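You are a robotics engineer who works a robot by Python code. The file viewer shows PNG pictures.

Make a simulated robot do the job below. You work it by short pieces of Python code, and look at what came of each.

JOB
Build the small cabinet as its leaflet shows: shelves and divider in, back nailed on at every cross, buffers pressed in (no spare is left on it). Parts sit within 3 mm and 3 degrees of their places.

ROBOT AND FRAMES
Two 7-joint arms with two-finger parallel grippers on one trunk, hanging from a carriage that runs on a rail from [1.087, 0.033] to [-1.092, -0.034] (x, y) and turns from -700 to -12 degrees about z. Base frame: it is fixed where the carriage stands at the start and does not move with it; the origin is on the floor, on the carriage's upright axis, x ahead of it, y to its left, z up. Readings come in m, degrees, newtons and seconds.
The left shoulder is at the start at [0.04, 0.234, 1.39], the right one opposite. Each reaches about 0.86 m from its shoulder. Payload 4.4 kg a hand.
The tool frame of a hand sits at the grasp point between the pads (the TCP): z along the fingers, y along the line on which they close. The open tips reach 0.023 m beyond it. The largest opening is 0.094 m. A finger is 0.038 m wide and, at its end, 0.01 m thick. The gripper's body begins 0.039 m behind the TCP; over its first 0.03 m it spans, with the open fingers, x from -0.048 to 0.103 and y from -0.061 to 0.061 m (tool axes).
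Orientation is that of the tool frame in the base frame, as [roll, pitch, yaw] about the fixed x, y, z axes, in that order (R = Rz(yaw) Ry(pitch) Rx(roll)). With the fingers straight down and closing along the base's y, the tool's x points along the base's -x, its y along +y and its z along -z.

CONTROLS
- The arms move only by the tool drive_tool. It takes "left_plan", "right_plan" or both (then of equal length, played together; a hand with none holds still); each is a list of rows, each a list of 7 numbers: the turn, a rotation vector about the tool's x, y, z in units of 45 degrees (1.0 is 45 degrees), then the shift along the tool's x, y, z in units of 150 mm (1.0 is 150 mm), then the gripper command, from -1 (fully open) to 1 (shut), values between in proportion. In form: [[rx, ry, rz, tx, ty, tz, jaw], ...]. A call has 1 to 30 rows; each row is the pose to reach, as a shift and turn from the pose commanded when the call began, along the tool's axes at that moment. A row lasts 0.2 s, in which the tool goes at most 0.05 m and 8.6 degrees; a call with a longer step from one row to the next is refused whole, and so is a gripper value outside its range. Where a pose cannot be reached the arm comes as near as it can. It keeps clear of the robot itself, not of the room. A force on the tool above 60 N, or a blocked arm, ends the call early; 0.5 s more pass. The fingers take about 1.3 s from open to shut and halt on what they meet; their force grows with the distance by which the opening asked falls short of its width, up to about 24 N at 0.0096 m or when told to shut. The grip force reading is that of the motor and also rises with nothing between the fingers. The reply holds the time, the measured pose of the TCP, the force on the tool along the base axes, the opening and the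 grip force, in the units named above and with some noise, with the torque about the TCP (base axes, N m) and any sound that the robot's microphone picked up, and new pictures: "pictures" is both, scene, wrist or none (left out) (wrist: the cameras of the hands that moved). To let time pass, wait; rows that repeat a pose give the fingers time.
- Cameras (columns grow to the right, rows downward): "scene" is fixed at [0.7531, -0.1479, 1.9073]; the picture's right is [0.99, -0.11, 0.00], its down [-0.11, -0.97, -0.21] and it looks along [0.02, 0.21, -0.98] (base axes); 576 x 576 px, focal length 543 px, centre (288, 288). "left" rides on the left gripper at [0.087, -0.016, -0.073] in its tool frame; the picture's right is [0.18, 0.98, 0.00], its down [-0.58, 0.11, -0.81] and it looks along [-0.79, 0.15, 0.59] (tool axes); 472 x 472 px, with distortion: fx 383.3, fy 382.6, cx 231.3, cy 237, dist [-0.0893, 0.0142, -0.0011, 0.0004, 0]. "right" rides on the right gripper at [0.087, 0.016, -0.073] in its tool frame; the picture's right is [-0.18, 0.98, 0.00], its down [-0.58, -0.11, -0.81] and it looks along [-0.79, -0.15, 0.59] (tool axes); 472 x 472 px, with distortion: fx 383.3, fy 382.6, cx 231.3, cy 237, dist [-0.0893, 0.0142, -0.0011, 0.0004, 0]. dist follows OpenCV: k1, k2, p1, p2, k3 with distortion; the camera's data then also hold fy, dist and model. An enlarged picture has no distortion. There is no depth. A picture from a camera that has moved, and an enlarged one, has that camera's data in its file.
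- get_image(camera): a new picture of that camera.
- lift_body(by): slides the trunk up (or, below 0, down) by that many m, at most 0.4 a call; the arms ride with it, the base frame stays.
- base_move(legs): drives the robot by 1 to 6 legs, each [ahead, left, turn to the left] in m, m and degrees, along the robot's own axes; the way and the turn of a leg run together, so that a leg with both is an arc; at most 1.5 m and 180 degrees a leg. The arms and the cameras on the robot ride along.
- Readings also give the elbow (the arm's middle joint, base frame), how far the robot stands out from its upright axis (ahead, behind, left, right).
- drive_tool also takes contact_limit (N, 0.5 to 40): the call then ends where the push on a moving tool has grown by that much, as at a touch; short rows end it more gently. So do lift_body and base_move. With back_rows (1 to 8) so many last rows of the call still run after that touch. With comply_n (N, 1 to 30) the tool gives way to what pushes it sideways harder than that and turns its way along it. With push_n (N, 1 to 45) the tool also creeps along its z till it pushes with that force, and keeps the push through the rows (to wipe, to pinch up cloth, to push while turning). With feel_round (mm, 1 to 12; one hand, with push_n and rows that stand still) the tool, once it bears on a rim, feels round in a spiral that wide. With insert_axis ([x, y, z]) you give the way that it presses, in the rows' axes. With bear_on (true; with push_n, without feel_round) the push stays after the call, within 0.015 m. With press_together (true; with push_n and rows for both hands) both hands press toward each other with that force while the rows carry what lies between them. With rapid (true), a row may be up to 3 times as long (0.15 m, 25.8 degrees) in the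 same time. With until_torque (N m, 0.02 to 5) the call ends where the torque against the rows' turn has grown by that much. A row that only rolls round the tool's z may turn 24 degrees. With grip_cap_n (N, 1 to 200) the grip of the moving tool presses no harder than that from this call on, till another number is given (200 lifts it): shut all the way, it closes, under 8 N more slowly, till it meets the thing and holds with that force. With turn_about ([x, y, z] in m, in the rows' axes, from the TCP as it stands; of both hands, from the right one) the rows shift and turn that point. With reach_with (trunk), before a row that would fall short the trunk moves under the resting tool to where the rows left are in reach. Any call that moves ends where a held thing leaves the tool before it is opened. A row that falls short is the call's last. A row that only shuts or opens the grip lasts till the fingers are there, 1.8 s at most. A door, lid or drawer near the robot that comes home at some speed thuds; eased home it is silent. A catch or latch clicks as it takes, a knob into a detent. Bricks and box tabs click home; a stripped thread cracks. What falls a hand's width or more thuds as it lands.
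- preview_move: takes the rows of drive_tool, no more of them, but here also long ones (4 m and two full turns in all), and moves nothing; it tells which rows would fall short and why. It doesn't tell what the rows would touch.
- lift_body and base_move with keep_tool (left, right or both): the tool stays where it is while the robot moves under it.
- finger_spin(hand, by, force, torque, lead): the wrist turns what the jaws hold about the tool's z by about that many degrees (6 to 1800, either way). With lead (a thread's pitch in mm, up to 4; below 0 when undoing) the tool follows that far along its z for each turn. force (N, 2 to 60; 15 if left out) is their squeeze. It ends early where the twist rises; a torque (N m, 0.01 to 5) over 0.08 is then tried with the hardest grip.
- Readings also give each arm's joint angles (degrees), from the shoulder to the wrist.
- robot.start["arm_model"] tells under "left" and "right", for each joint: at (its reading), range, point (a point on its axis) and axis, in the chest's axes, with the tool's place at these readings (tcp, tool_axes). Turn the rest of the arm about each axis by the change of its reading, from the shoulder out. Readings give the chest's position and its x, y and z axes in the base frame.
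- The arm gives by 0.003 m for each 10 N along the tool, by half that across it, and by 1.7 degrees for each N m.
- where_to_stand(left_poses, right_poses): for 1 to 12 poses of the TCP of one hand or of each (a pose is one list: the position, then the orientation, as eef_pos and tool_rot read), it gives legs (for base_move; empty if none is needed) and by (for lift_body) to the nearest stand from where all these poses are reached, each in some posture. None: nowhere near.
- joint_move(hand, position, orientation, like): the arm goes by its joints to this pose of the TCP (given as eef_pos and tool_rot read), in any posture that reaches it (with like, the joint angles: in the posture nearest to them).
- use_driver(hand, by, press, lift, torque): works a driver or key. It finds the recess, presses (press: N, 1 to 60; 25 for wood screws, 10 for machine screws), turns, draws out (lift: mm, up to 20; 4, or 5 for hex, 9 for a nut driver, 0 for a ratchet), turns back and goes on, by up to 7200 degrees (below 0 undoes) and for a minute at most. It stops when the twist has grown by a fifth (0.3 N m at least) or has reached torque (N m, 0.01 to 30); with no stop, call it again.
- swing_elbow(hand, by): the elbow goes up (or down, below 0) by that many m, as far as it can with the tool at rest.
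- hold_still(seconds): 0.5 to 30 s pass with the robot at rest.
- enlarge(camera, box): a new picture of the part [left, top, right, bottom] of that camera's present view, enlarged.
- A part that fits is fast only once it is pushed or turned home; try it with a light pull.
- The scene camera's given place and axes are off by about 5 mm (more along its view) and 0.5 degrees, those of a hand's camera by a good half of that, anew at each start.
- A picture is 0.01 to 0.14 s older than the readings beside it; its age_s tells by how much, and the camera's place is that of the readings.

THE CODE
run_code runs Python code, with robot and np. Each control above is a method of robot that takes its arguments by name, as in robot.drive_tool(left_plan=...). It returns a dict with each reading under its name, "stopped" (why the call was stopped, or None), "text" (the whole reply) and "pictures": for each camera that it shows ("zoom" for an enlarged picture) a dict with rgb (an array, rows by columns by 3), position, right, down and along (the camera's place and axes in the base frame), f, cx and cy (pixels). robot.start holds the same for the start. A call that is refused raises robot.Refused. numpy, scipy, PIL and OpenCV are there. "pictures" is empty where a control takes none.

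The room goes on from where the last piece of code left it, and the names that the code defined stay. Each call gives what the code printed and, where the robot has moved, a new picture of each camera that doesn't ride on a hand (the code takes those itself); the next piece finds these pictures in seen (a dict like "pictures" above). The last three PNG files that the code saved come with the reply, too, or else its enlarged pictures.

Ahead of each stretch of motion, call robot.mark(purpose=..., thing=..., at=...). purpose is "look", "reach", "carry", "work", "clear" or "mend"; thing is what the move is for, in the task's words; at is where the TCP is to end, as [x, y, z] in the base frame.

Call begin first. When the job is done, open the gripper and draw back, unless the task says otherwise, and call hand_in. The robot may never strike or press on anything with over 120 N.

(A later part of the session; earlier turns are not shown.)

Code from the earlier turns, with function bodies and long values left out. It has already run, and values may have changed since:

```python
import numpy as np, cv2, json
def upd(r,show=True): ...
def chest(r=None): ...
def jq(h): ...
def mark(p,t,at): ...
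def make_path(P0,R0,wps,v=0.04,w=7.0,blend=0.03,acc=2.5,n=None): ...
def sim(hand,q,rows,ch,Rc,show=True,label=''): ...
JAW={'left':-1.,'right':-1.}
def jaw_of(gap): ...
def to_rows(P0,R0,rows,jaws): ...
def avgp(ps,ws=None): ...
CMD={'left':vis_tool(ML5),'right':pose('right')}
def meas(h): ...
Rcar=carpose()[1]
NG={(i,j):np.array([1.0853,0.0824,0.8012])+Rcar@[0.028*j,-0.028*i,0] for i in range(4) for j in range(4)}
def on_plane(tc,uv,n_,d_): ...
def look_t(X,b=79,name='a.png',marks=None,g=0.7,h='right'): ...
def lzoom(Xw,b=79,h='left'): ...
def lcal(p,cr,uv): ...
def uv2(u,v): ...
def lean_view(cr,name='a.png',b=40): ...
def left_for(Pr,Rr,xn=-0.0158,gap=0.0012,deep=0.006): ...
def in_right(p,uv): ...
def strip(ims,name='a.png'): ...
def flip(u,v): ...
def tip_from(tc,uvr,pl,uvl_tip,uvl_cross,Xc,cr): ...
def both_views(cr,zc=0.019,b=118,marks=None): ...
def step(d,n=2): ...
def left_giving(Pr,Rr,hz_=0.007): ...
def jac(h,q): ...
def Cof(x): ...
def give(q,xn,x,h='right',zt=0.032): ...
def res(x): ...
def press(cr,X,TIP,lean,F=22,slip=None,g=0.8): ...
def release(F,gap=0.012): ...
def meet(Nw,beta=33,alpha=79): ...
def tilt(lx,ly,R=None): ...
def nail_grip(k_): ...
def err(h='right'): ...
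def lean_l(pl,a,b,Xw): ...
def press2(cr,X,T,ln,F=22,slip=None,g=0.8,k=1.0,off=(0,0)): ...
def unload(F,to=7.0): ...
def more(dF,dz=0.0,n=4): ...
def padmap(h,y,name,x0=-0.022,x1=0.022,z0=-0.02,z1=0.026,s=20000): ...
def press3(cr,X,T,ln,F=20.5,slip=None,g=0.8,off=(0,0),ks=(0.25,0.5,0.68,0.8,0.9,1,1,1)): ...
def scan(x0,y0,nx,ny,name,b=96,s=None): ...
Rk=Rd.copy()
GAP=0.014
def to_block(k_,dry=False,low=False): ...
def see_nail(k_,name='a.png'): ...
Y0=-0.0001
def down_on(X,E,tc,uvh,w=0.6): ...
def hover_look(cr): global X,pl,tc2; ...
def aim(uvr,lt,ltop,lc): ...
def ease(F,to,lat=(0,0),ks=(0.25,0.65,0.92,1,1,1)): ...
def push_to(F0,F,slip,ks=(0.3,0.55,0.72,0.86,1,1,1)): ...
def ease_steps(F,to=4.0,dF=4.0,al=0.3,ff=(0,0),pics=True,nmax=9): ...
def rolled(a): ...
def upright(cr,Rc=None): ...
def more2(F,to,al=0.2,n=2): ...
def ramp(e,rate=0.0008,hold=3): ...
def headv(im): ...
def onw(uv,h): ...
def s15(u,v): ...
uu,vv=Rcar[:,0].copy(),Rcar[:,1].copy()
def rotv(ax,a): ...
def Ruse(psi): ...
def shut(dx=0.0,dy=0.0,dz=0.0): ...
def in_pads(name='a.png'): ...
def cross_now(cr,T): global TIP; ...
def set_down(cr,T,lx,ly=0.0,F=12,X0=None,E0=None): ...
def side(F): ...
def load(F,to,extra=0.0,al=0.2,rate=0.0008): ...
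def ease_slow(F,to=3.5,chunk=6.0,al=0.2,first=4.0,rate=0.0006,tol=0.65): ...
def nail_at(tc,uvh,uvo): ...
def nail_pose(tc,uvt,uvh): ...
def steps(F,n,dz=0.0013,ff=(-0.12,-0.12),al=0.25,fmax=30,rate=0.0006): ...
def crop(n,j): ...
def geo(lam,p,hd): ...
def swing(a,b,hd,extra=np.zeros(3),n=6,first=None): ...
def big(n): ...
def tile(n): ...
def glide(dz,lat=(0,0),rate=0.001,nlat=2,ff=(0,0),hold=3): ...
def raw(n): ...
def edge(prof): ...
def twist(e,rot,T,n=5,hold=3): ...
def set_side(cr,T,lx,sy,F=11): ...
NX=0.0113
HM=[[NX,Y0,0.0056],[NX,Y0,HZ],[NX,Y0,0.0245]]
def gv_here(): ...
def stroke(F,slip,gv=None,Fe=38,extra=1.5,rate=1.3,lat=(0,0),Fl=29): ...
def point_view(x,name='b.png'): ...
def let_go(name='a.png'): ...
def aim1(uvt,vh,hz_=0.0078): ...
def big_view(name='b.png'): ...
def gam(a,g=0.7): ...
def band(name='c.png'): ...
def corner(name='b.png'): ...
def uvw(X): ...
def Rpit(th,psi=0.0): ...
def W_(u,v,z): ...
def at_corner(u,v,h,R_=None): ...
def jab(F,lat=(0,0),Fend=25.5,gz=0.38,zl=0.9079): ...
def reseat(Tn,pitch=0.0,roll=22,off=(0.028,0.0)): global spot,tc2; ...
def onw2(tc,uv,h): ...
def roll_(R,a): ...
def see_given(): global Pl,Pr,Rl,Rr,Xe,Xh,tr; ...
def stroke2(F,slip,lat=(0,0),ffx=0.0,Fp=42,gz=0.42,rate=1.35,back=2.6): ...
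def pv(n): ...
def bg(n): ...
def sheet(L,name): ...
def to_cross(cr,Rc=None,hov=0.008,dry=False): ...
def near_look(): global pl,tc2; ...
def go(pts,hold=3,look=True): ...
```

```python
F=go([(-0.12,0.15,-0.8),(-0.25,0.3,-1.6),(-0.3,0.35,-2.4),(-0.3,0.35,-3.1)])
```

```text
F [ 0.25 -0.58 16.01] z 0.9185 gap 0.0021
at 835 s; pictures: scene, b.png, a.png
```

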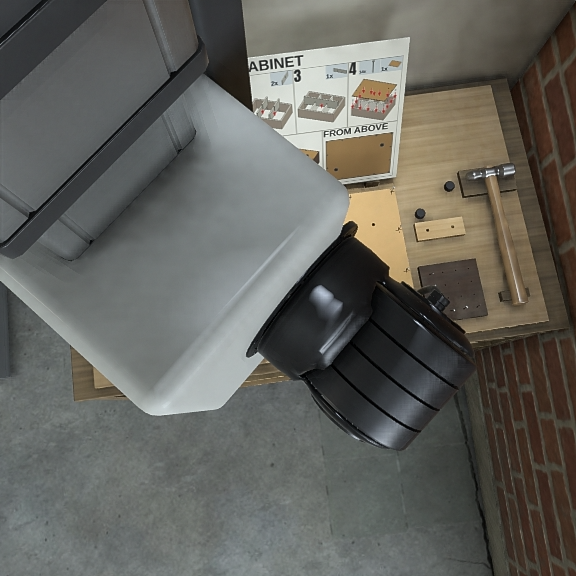

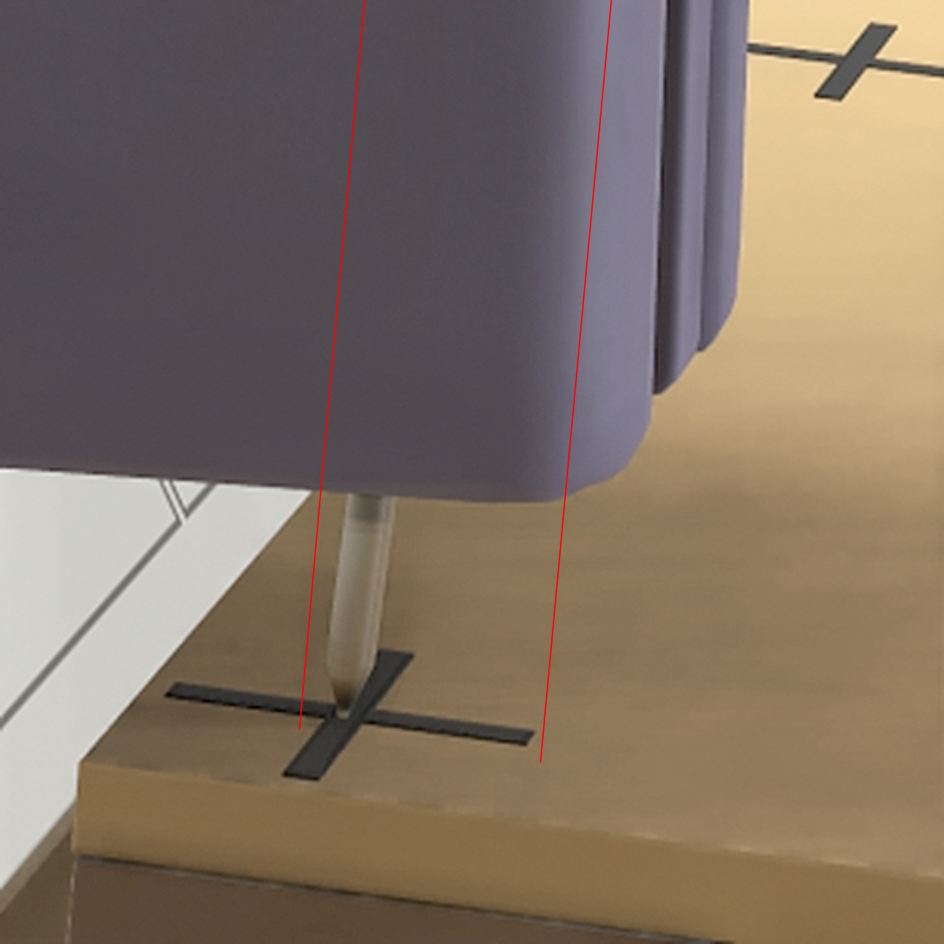

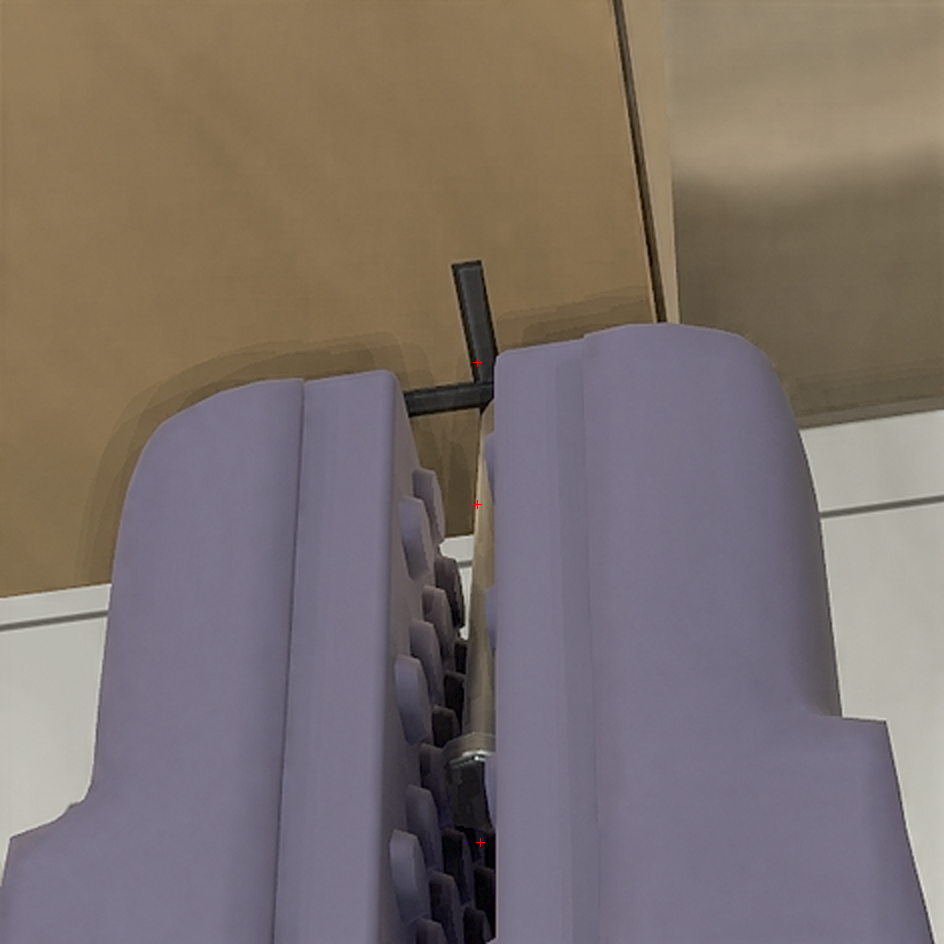

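```python
def press(slip,Fp=36,lat=(0,0),ff=(0.035,-0.045),gz=0.43,rate=1.3):
    D=slip+(Fp-16)*(gz+0.07); n=int(round(D/rate))
    pts=[(lat[0]*min(1,z/slip)+ff[0]*max(0,z-slip)/(gz+0.07),lat[1]*min(1,z/slip)+ff[1]*max(0,z-slip)/(gz+0.07),-z) for z in np.linspace(0,D,n+1)[1:]]
    F=go(pts); point_view(0.011,'c.png'); return F
F=press(1.9,lat=(-0.25,0))
```

```text
F [ 1.58 -1.65 20.23] z 0.9079 gap 0.0021
at 837 s; pictures: scene, b.png, a.png, c.png
```

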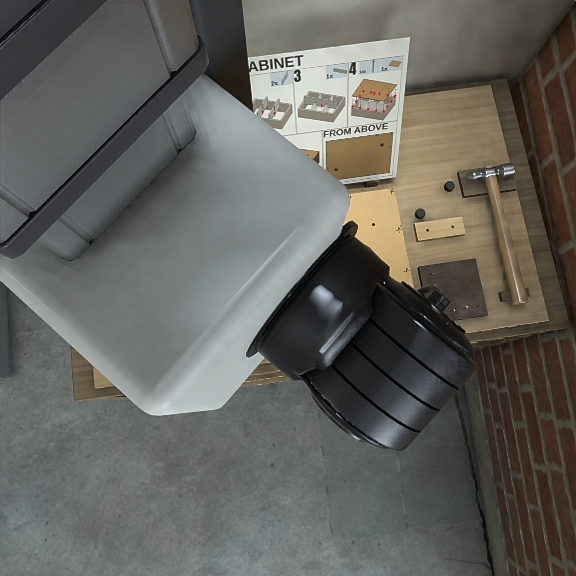

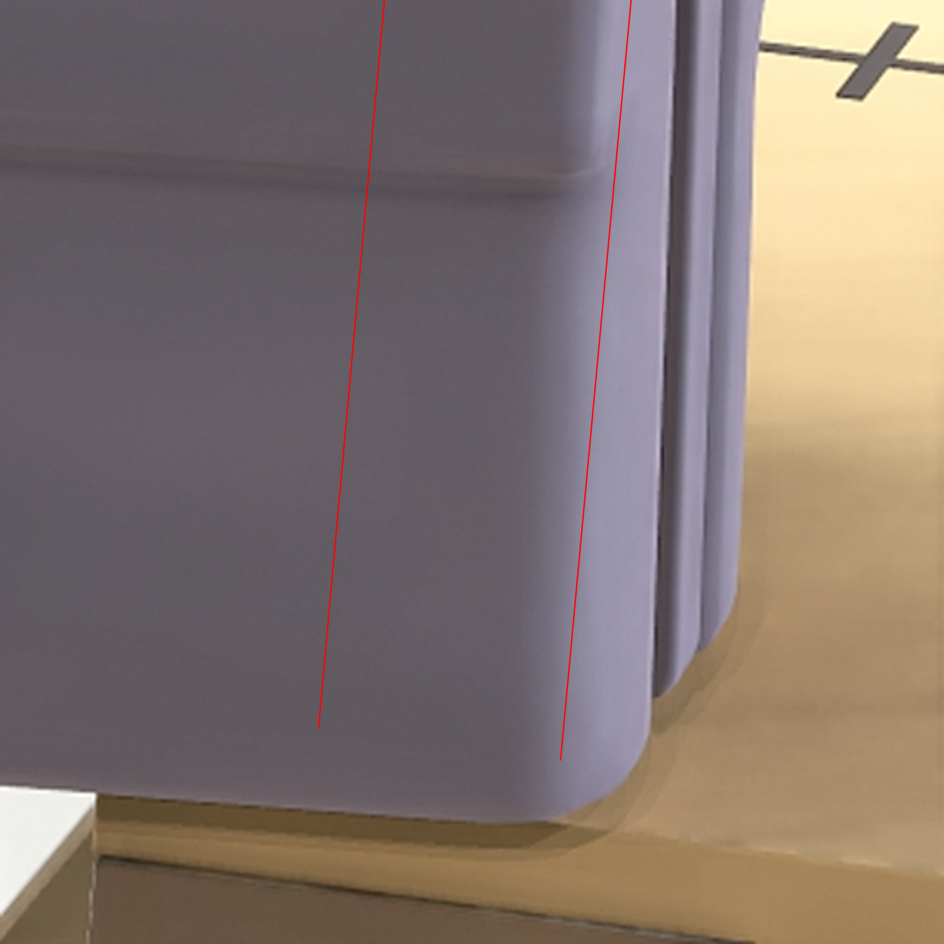

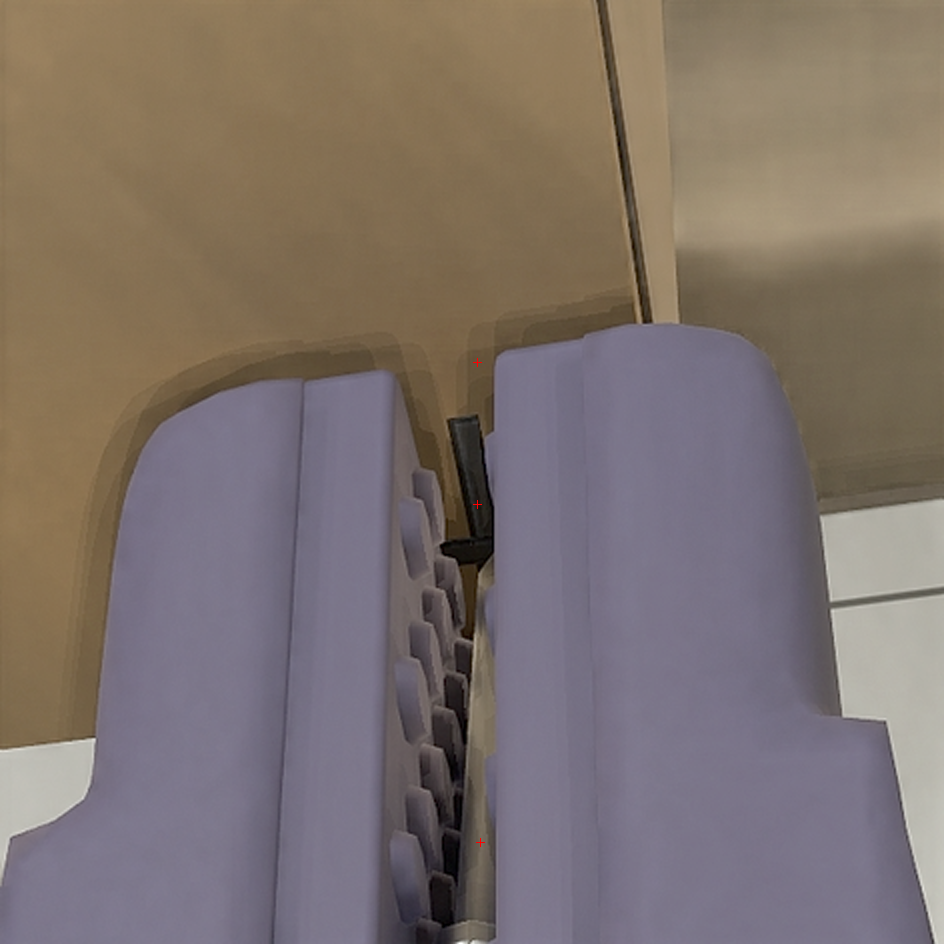

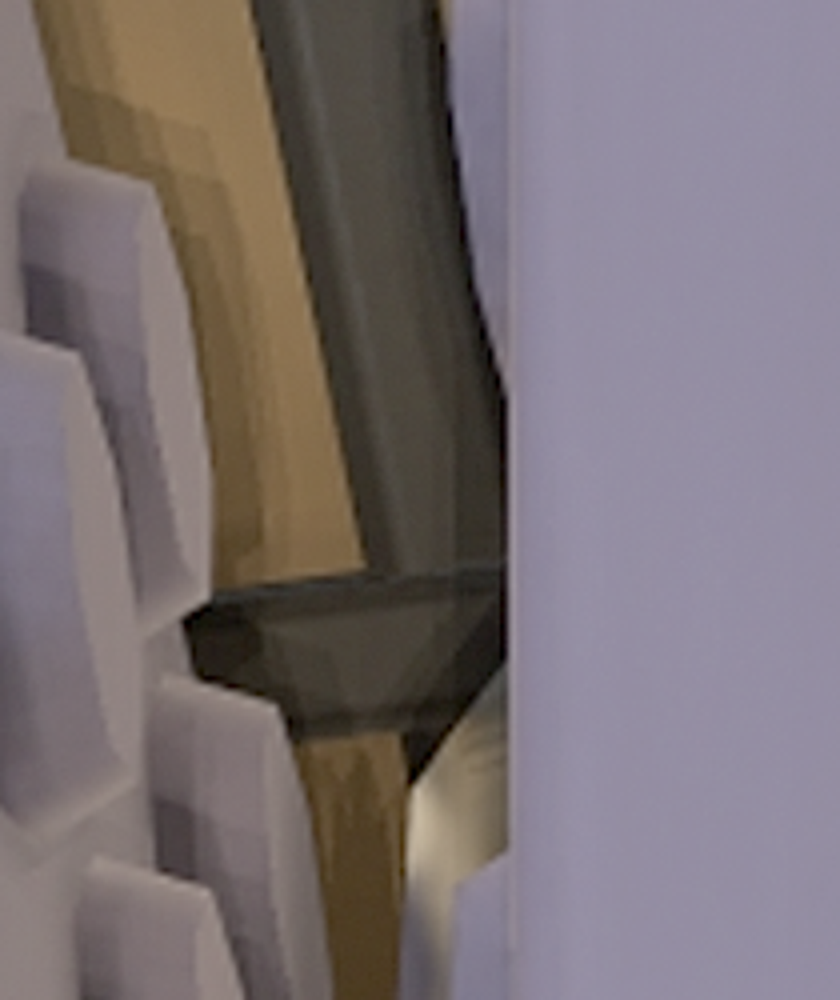

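```python
tc2=look_t([0.010,0,0.010],118,'a.png',marks=[[0.0106,Y0,-0.0025],[0.0106,Y0,0.0235]],g=0.6)
print(np.mean([x[0] for x in meas('right')],0),CMD['right'][0])
```

```text
[0.6603 0.2393 0.9079] [0.6631 0.2362 0.8992]
at 837 s; pictures: a.png
```

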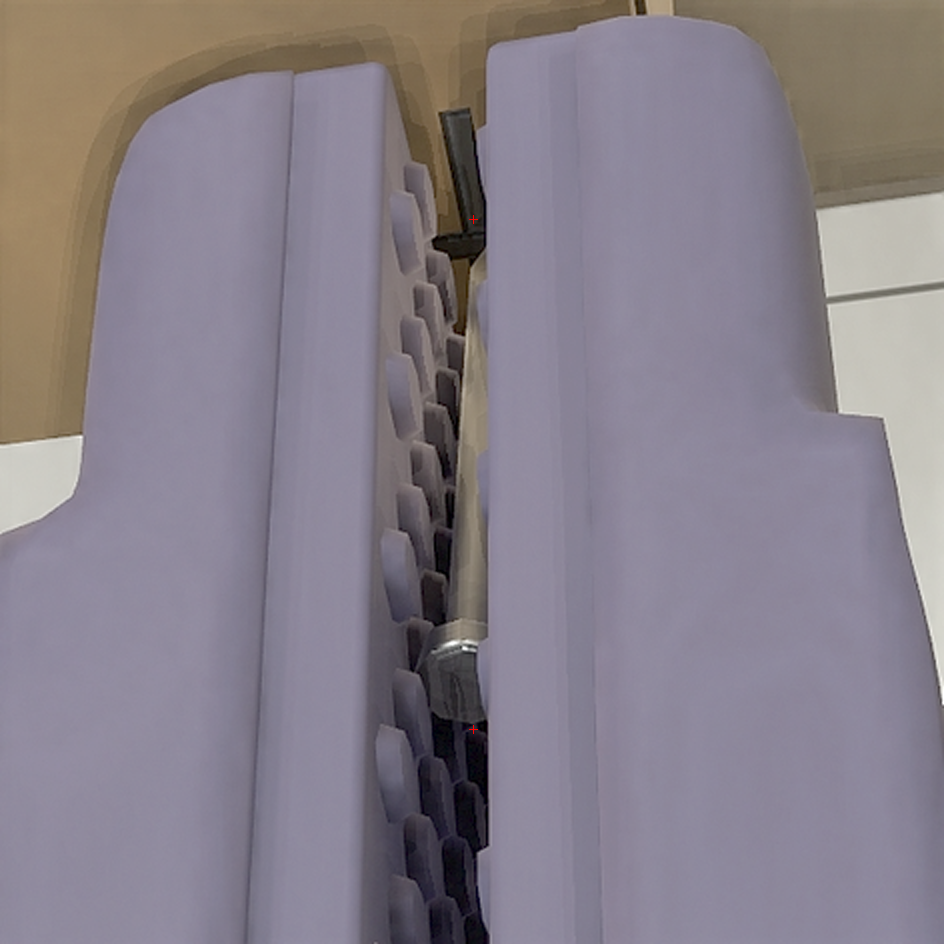

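```python
P,R=CMD['right']; k=(2,3); HOLE=np.r_[NG[k][:2],0.7846]+Rk@np.array([-0.0012,0.0018,0]); Tq=np.array([0.0125,-0.0003,0.0238])
Ph_=HOLE+[0,0,0.008]-Rk@(Tq+[-0.0036,0.0007,-0.0024]); mark('mend','nail',Ph_-[0,0,0.008])
pre=[(P+np.array(x)*0.001,R,0) for x in ((-0.6,1.5,2.2),(-1.4,3.3,4.2),(-1.9,4.4,5.6),(-2.0,4.6,8.5),(-2.0,4.6,13),(-2.0,4.6,20))]
P1=pre[-1][0]
rows=pre+make_path(P1,R,[(P1+[0.01,-0.01,0.035],R),(np.array([0.9,0.14,0.968]),Rk),(np.array([Ph_[0]-0.03,Ph_[1]+0.01,0.95]),Rk),(Ph_+[0,0,0.04],Rk),(Ph_+[0,0,0.004],Rk)],0.044,7,0.018,acc=1.5)+[(Ph_+[0,0,0.001],Rk,0),(Ph_,Rk,0)]
sim('right',jq('right'),rows,*chest(),label='sim'); assert len(rows)<=30
r=robot.drive_tool(right_plan=to_rows(P,R,rows,[1.0]*len(rows)),pictures='none'); upd(r,False); CMD['right']=rows[-1][:2]
Pa,Ra=avgp(list(meas('right'))); Xo=Ra.T@(HOLE-Pa); print(r['stopped'],r['right_finger_gap'],Xo*1000,(err()*1000).round(1))
tc2=look_t([0.012,0,0.014],118,'a.png',marks=[Xo,Tq,[0.0118,Y0,-0.0024]],g=0.55)
```

```text
sim 25 rows q [ 29.  37. -77.  60.  56. -46. -18.] elb [ 1.082 -0.164  1.216] err 0.0 0.0 margin 17.0 j 2 {'nails': (0.03, 'body')}
None 0.0021 [11.8102  1.3454 30.5096] [-3.1 -0.8 -1.1]
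at 842 s; pictures: scene, a.png
```

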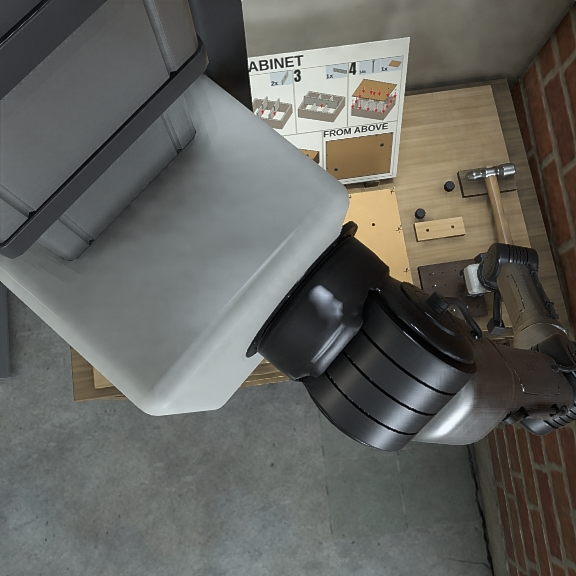

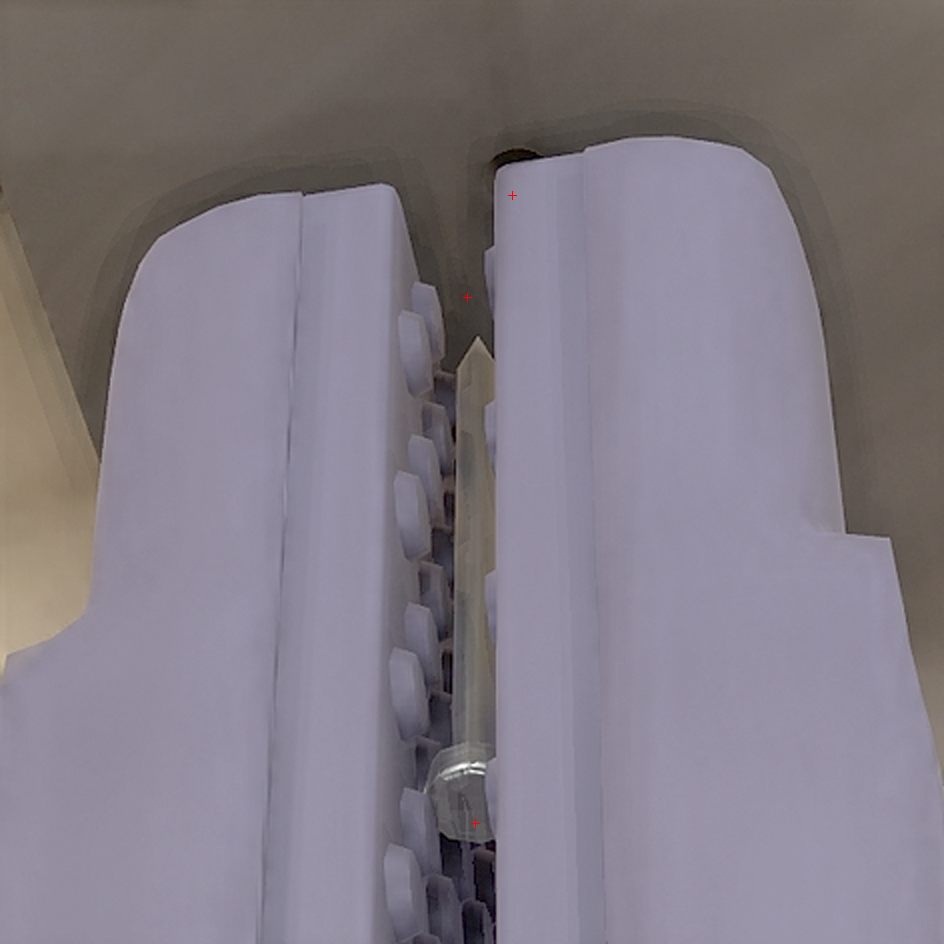

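```python
Xo=on_plane(tc2,uv2(521,179),np.array([0,0,1.]),Xo[2]-0.0007); Tq=on_plane(tc2,uv2(478,335),np.array([0,0,1.]),0.0240); print(Xo*1000,Tq*1000)
d=np.array([Xo[0]-Tq[0]-0.0002,Xo[1]-Tq[1]-0.0007,Xo[2]-0.0232-0.0016]); P,R=CMD['right']
rows=[[0,0,0,*(d*k_/0.15),1] for k_ in ([0.6,0.6,0.3],[1,1,0.65],[1,1,0.9],[1,1,1])]
r=robot.drive_tool(right_plan=rows,pictures='none'); upd(r,False); CMD['right']=(P+R@d,R)
Pb,Rb=avgp(list(meas('right'))); Xo2=Rb.T@(Pa+Ra@Xo-Pb); print(r['right_contact_force'],Xo2*1000)
tc2=look_t([0.010,0,0.023],60,'a.png',marks=[Xo2,np.r_[Tq[:2],Xo2[2]]],g=0.5)
```

```text
[12.9913  1.9105 29.8096] [10.4666 -0.2508 24.    ]
[0.7, -1.3, -0.9] [11.499   0.826  23.9243]
at 844 s; pictures: scene, a.png
```

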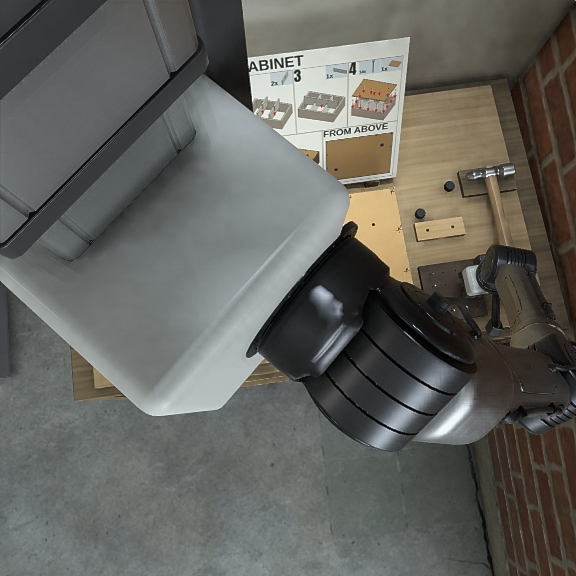

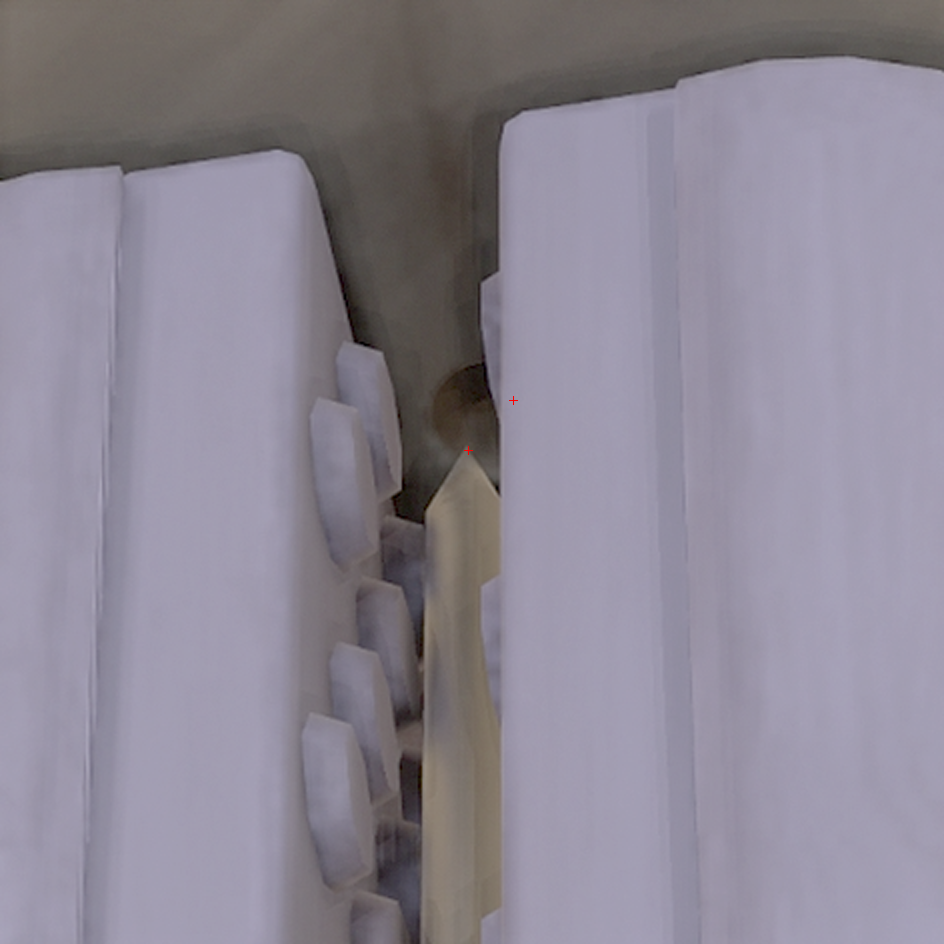

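```python
P,R=CMD['right']; d=np.array([0.0003,0.0005,0.0005]); mark('clear','nail',P+R@d)
r=robot.drive_tool(right_plan=[[0,0,0,*(d/0.15),1]],pictures='none'); upd(r,False); CMD['right']=(P+R@d,R)
tc2=look_t([0.010,0,0.023],60,'b.png',marks=[Tq],g=0.5)
g_=cv2.GaussianBlur(tc2['rgb0'].astype(np.float32).mean(2),(0,0),1.5); print(g_[190:215,228:240].mean(),g_[140:160,215:235].mean(),r['right_contact_force'])
Pc,Rc=avgp(list(meas('right'))); print(Rb.T@(Pc-Pb)*1000)
```

```text
10.270233 22.60979 [-0.2, -0.5, -0.4]
[0.2251 0.9663 0.0324]
at 844 s; pictures: scene, b.png
```

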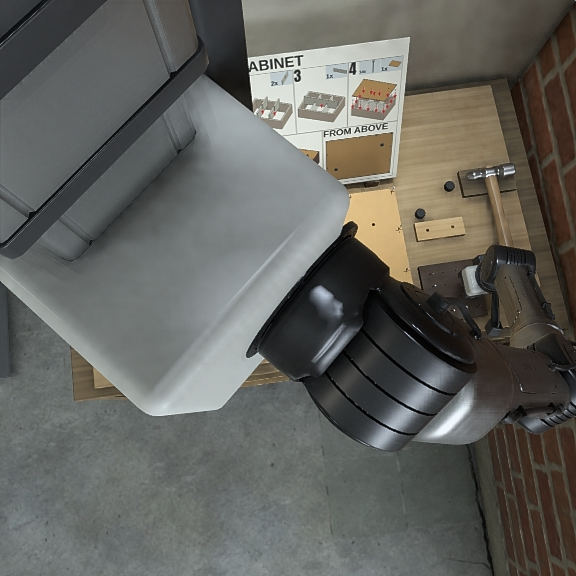

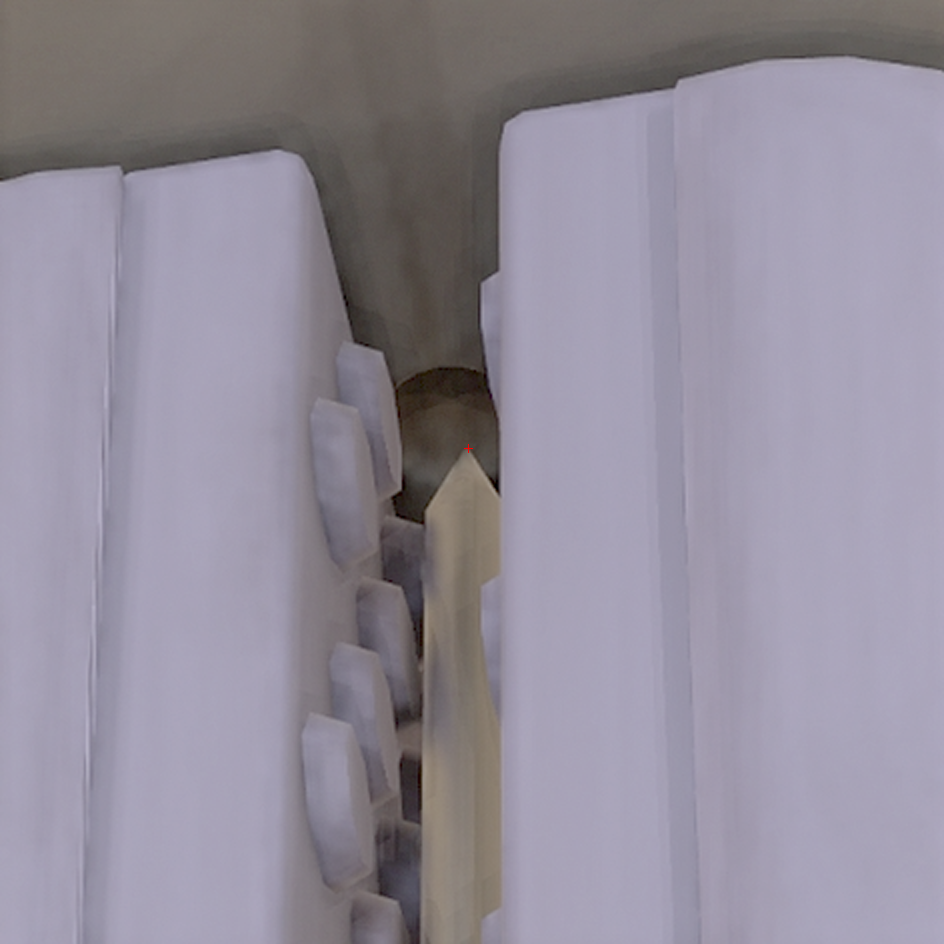

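```python
P,R=CMD['right']; k=(1,3); mark('mend','nail',P+vv*0.028)
pts=[(0,3,4),(0,13,9),(0,24,10),(0,28.3,8),(0,28.3,4.5),(0,28.3,2.2),(0,28.3,1.2)]
rows=[(P+Rcar@np.array(x)*0.001,R,0) for x in pts]
r=robot.drive_tool(right_plan=to_rows(P,R,rows,[1.0]*len(rows)),pictures='none'); upd(r,False); CMD['right']=rows[-1][:2]
Pd,Rd_=avgp(list(meas('right'))); print(r['right_contact_force'],Rc.T@(Pd-Pc)*1000)
tc2=look_t([0.010,0,0.023],60,'a.png',marks=[Tq],g=0.5)
```

```text
[0.0, 0.3, 0.5] [-27.2236   0.7776  -2.18  ]
at 846 s; pictures: scene, a.png
```

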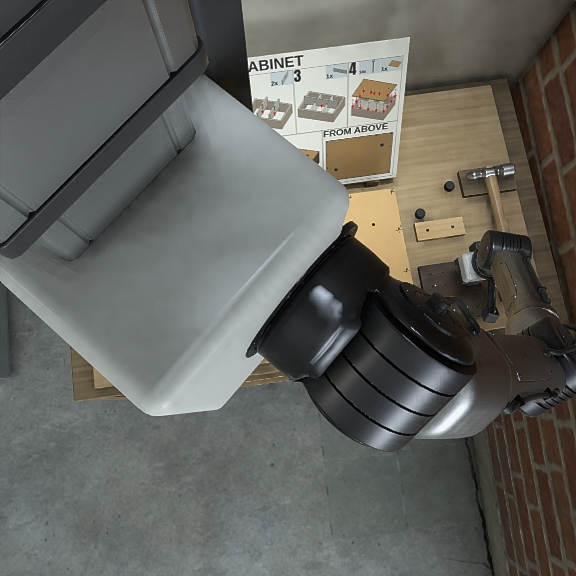

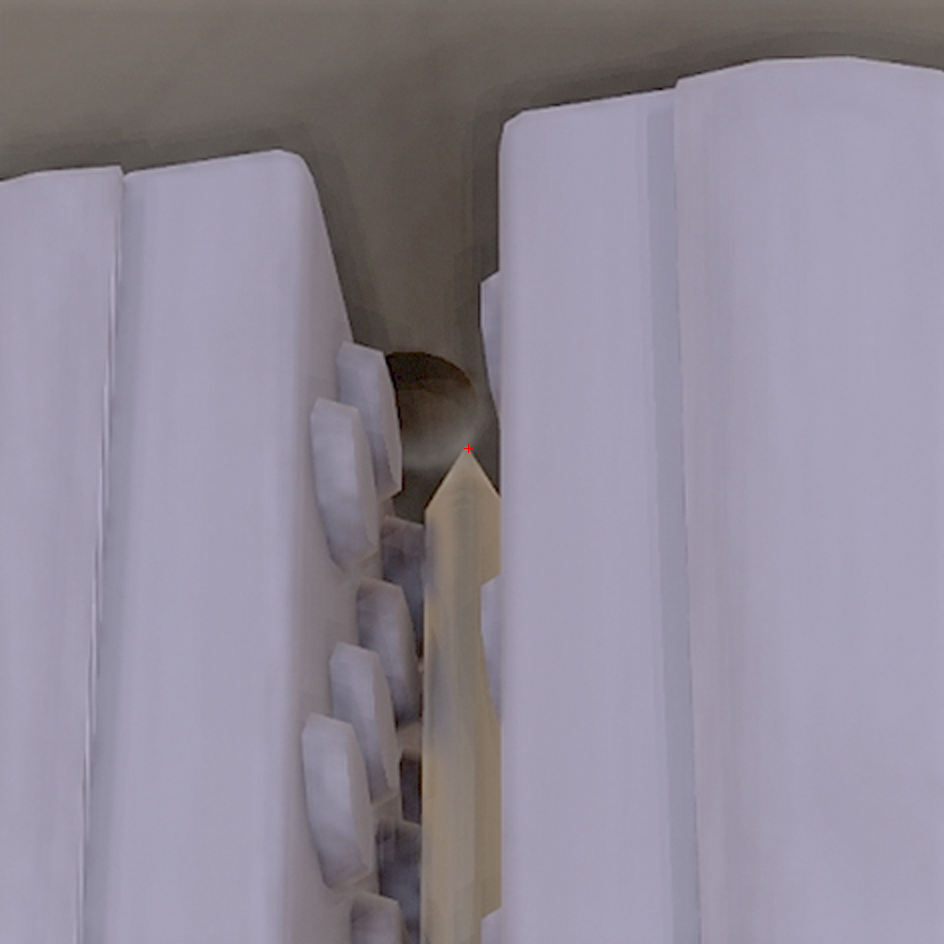

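```python
P,R=CMD['right']; d=np.array([0.0,-0.0007,0.0019])
r=robot.drive_tool(right_plan=[[0,0,0,*(d*k_/0.15),1] for k_ in ([1,1,0.5],[1,1,1])],pictures='none'); upd(r,False); CMD['right']=(P+R@d,R)
Pe_,Re_=avgp(list(meas('right'))); print(r['right_contact_force'],Rc.T@(Pe_-Pc)*1000)
tc2=look_t([0.010,0,0.023],60,'a.png',marks=[Tq],g=0.5)
```

```text
[-0.1, -0.2, 0.5] [-27.4527   0.2012  -0.3341]
at 847 s; pictures: scene, a.png
```

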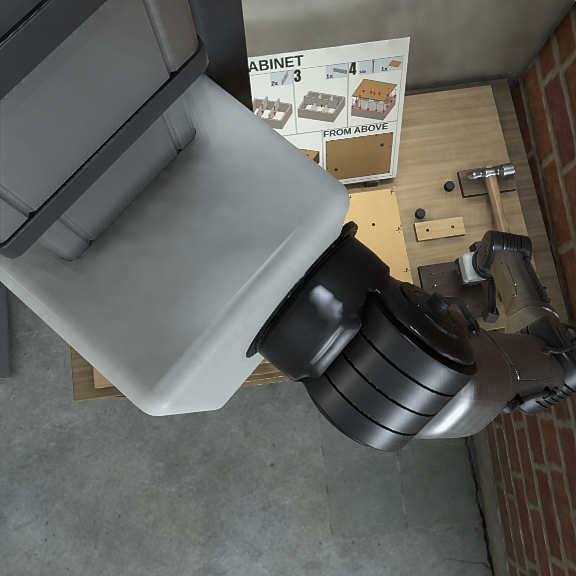

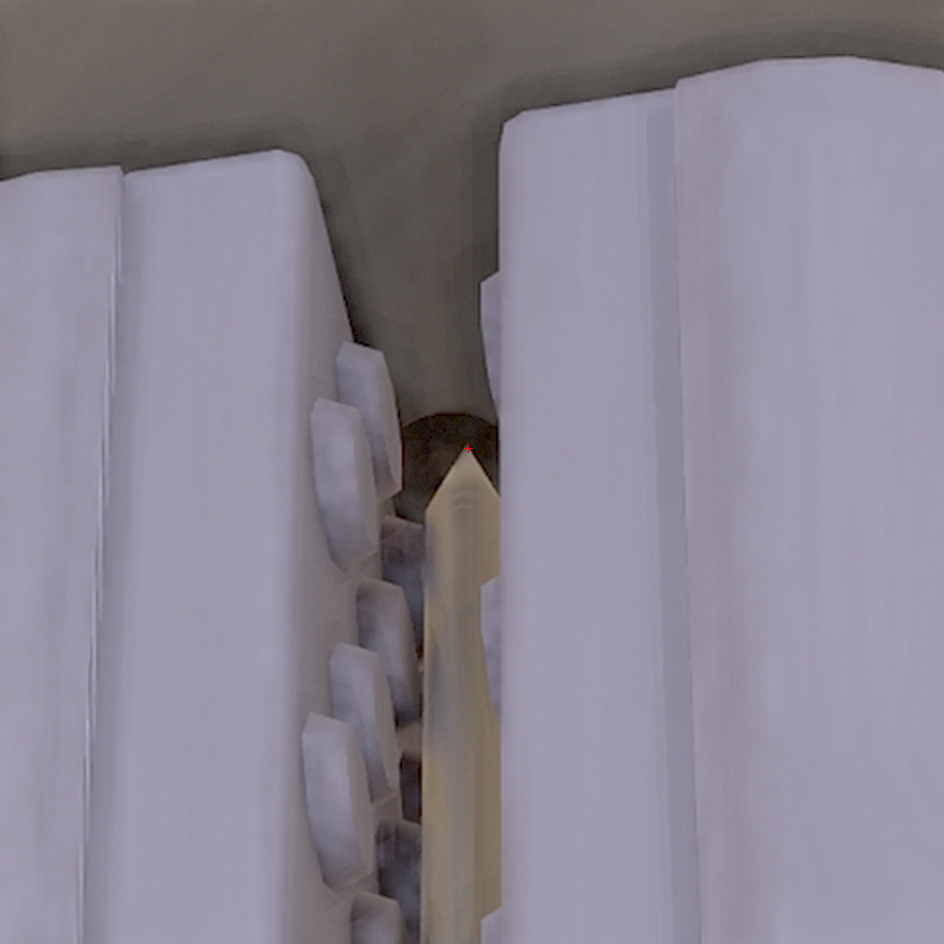

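```python
P,R=CMD['right']; d=np.array([-0.0003,0.0,0.0014])
r=robot.drive_tool(right_plan=[[0,0,0,*(d/0.15),1]]*3,pictures='none'); upd(r,False); CMD['right']=(P+R@d,R)
Pe_,Re_=avgp(list(meas('right'))); print(r['right_mean force'],Rc.T@(Pe_-Pc)*1000)
tc2=look_t([0.010,0,0.023],60,'a.png',marks=[Tq],g=0.45)
```

```text
[-2.01, -2.51, 7.58] [-27.3822   0.3155  -0.0615]
at 848 s; pictures: scene, a.png
```

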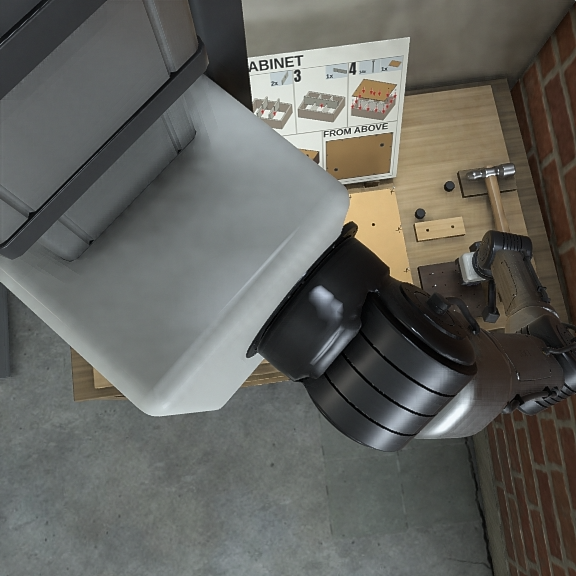

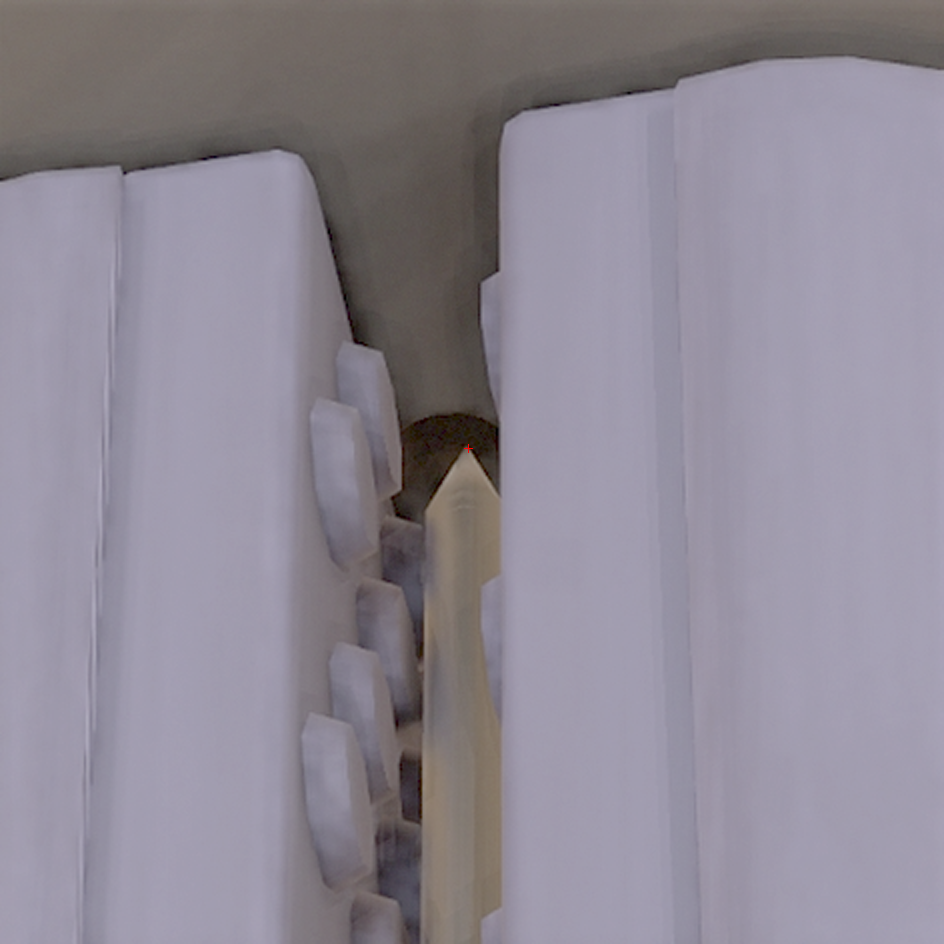

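```python
mark('clear','nail',CMD['right'][0]+[0,0,0.025])
r=robot.drive_tool(right_plan=[[0,0,0,0,0,0,jaw_of(0.006)]],pictures='none'); upd(r,False)
tcs=look_t([NX,0,0.015],100,'b.png',marks=HM)
k=(3,3); P,R=CMD['right']; Pg,Rg=nail_grip(k); Ph=Pg-Rg[:,2]*0.026-Rg@np.array([-0.003,0,-0.001]); mark('reach','nail',Pg)
rows=[(P+[0,0,0.006],R,0),(P+[0,0,0.02],R,0),(P+[0,-0.008,0.033],R,0),((P+Ph)/2*[1,1,0]+[0,0,Ph[2]+0.012],R,0),(Ph+[0,0.005,0.009],Rg,0),(Ph+[0,0,0.003],Rg,0),(Ph,Rg,0)]
r=robot.drive_tool(right_plan=to_rows(P,R,rows,[jaw_of(GAP)]*len(rows)),pictures='none'); upd(r,False); CMD['right']=rows[-1][:2]; JAW['right']=jaw_of(GAP)
X,E,tc=see_nail(k)
```

```text
err [-2.5  0.  -2.1] head in tool [10.8 -0.  34.3] expected [10.8 -0.  34.3] dia None
at 850 s; pictures: scene, b.png, a.png
```

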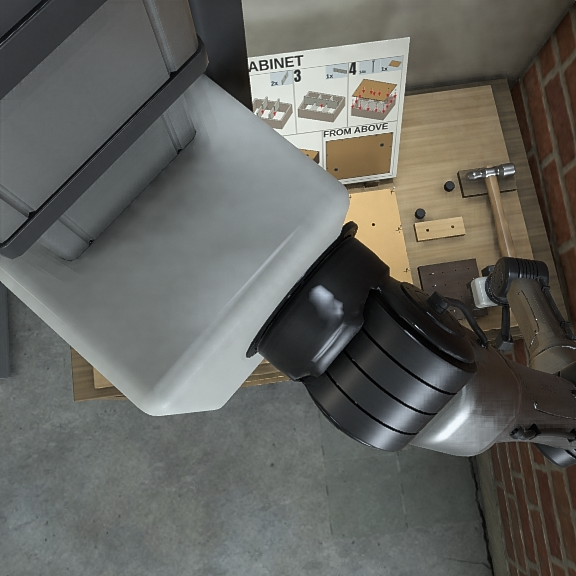

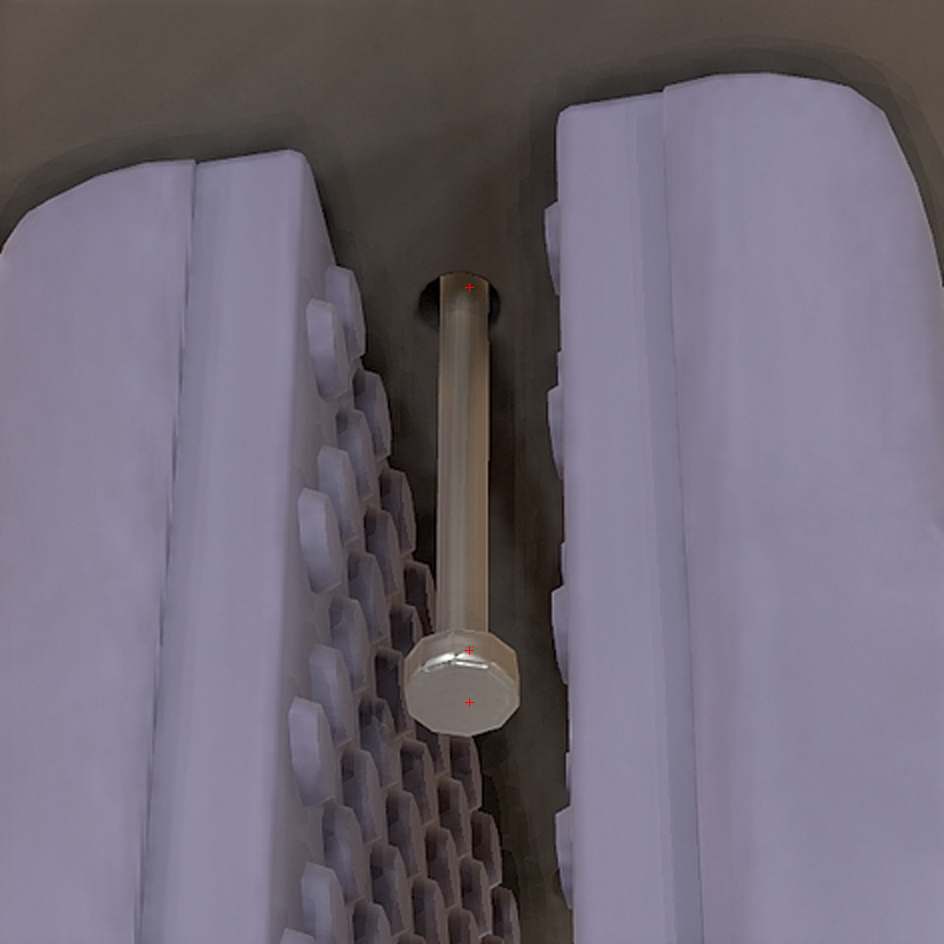

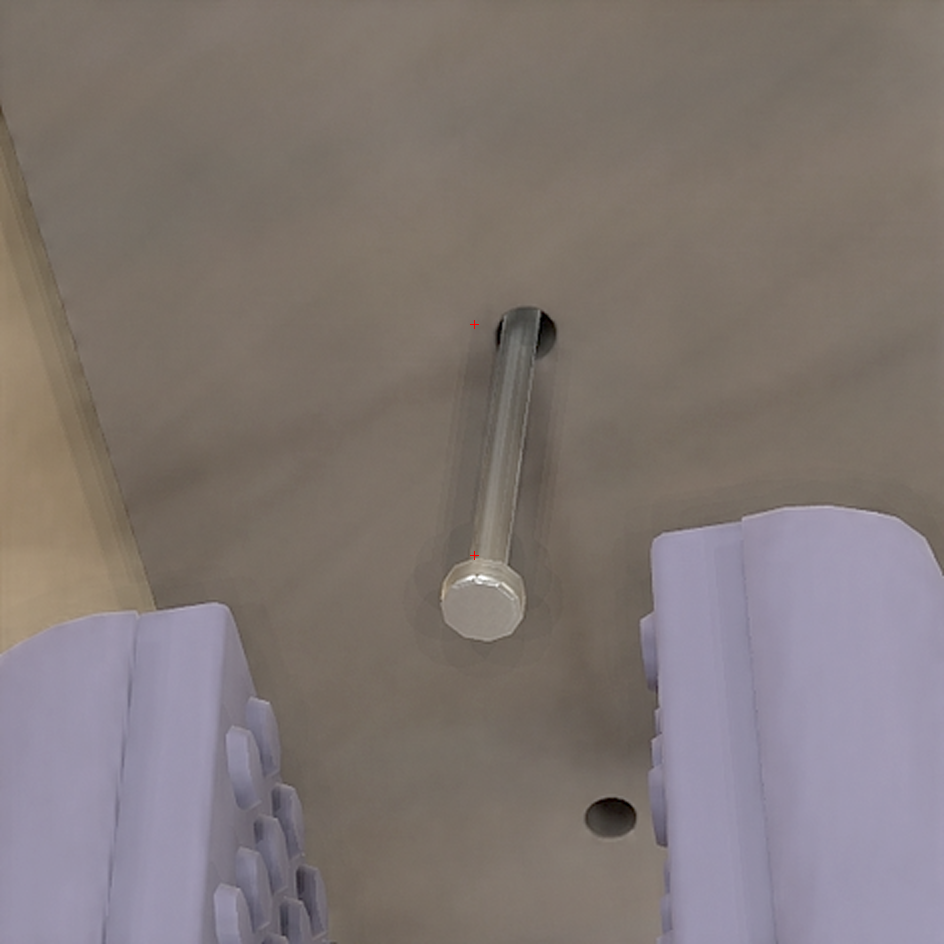

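```python
X=on_plane(tc,uv2(483,609),np.array([0,0,1.]),X[2]-0.0003); print(X*1000)
r=down_on(X+[-0.0004,0,0.0003],E,tc,(526,333),w=0.1); tc=look_t([NX,0,0.015],100,marks=HM)
```

```text
[ 8.3645 -0.0743 34.0464]
hole [10.   2.2 51. ] lean x,y (deg) [4.4 5. ]
down [-3.6  2.3 25.7] [1.1694, 0.0165, 0.8104] [-0.6, 0.9, 0.6] None err [-4.1 -0.  -1.4]
at 852 s; pictures: scene, a.png
```

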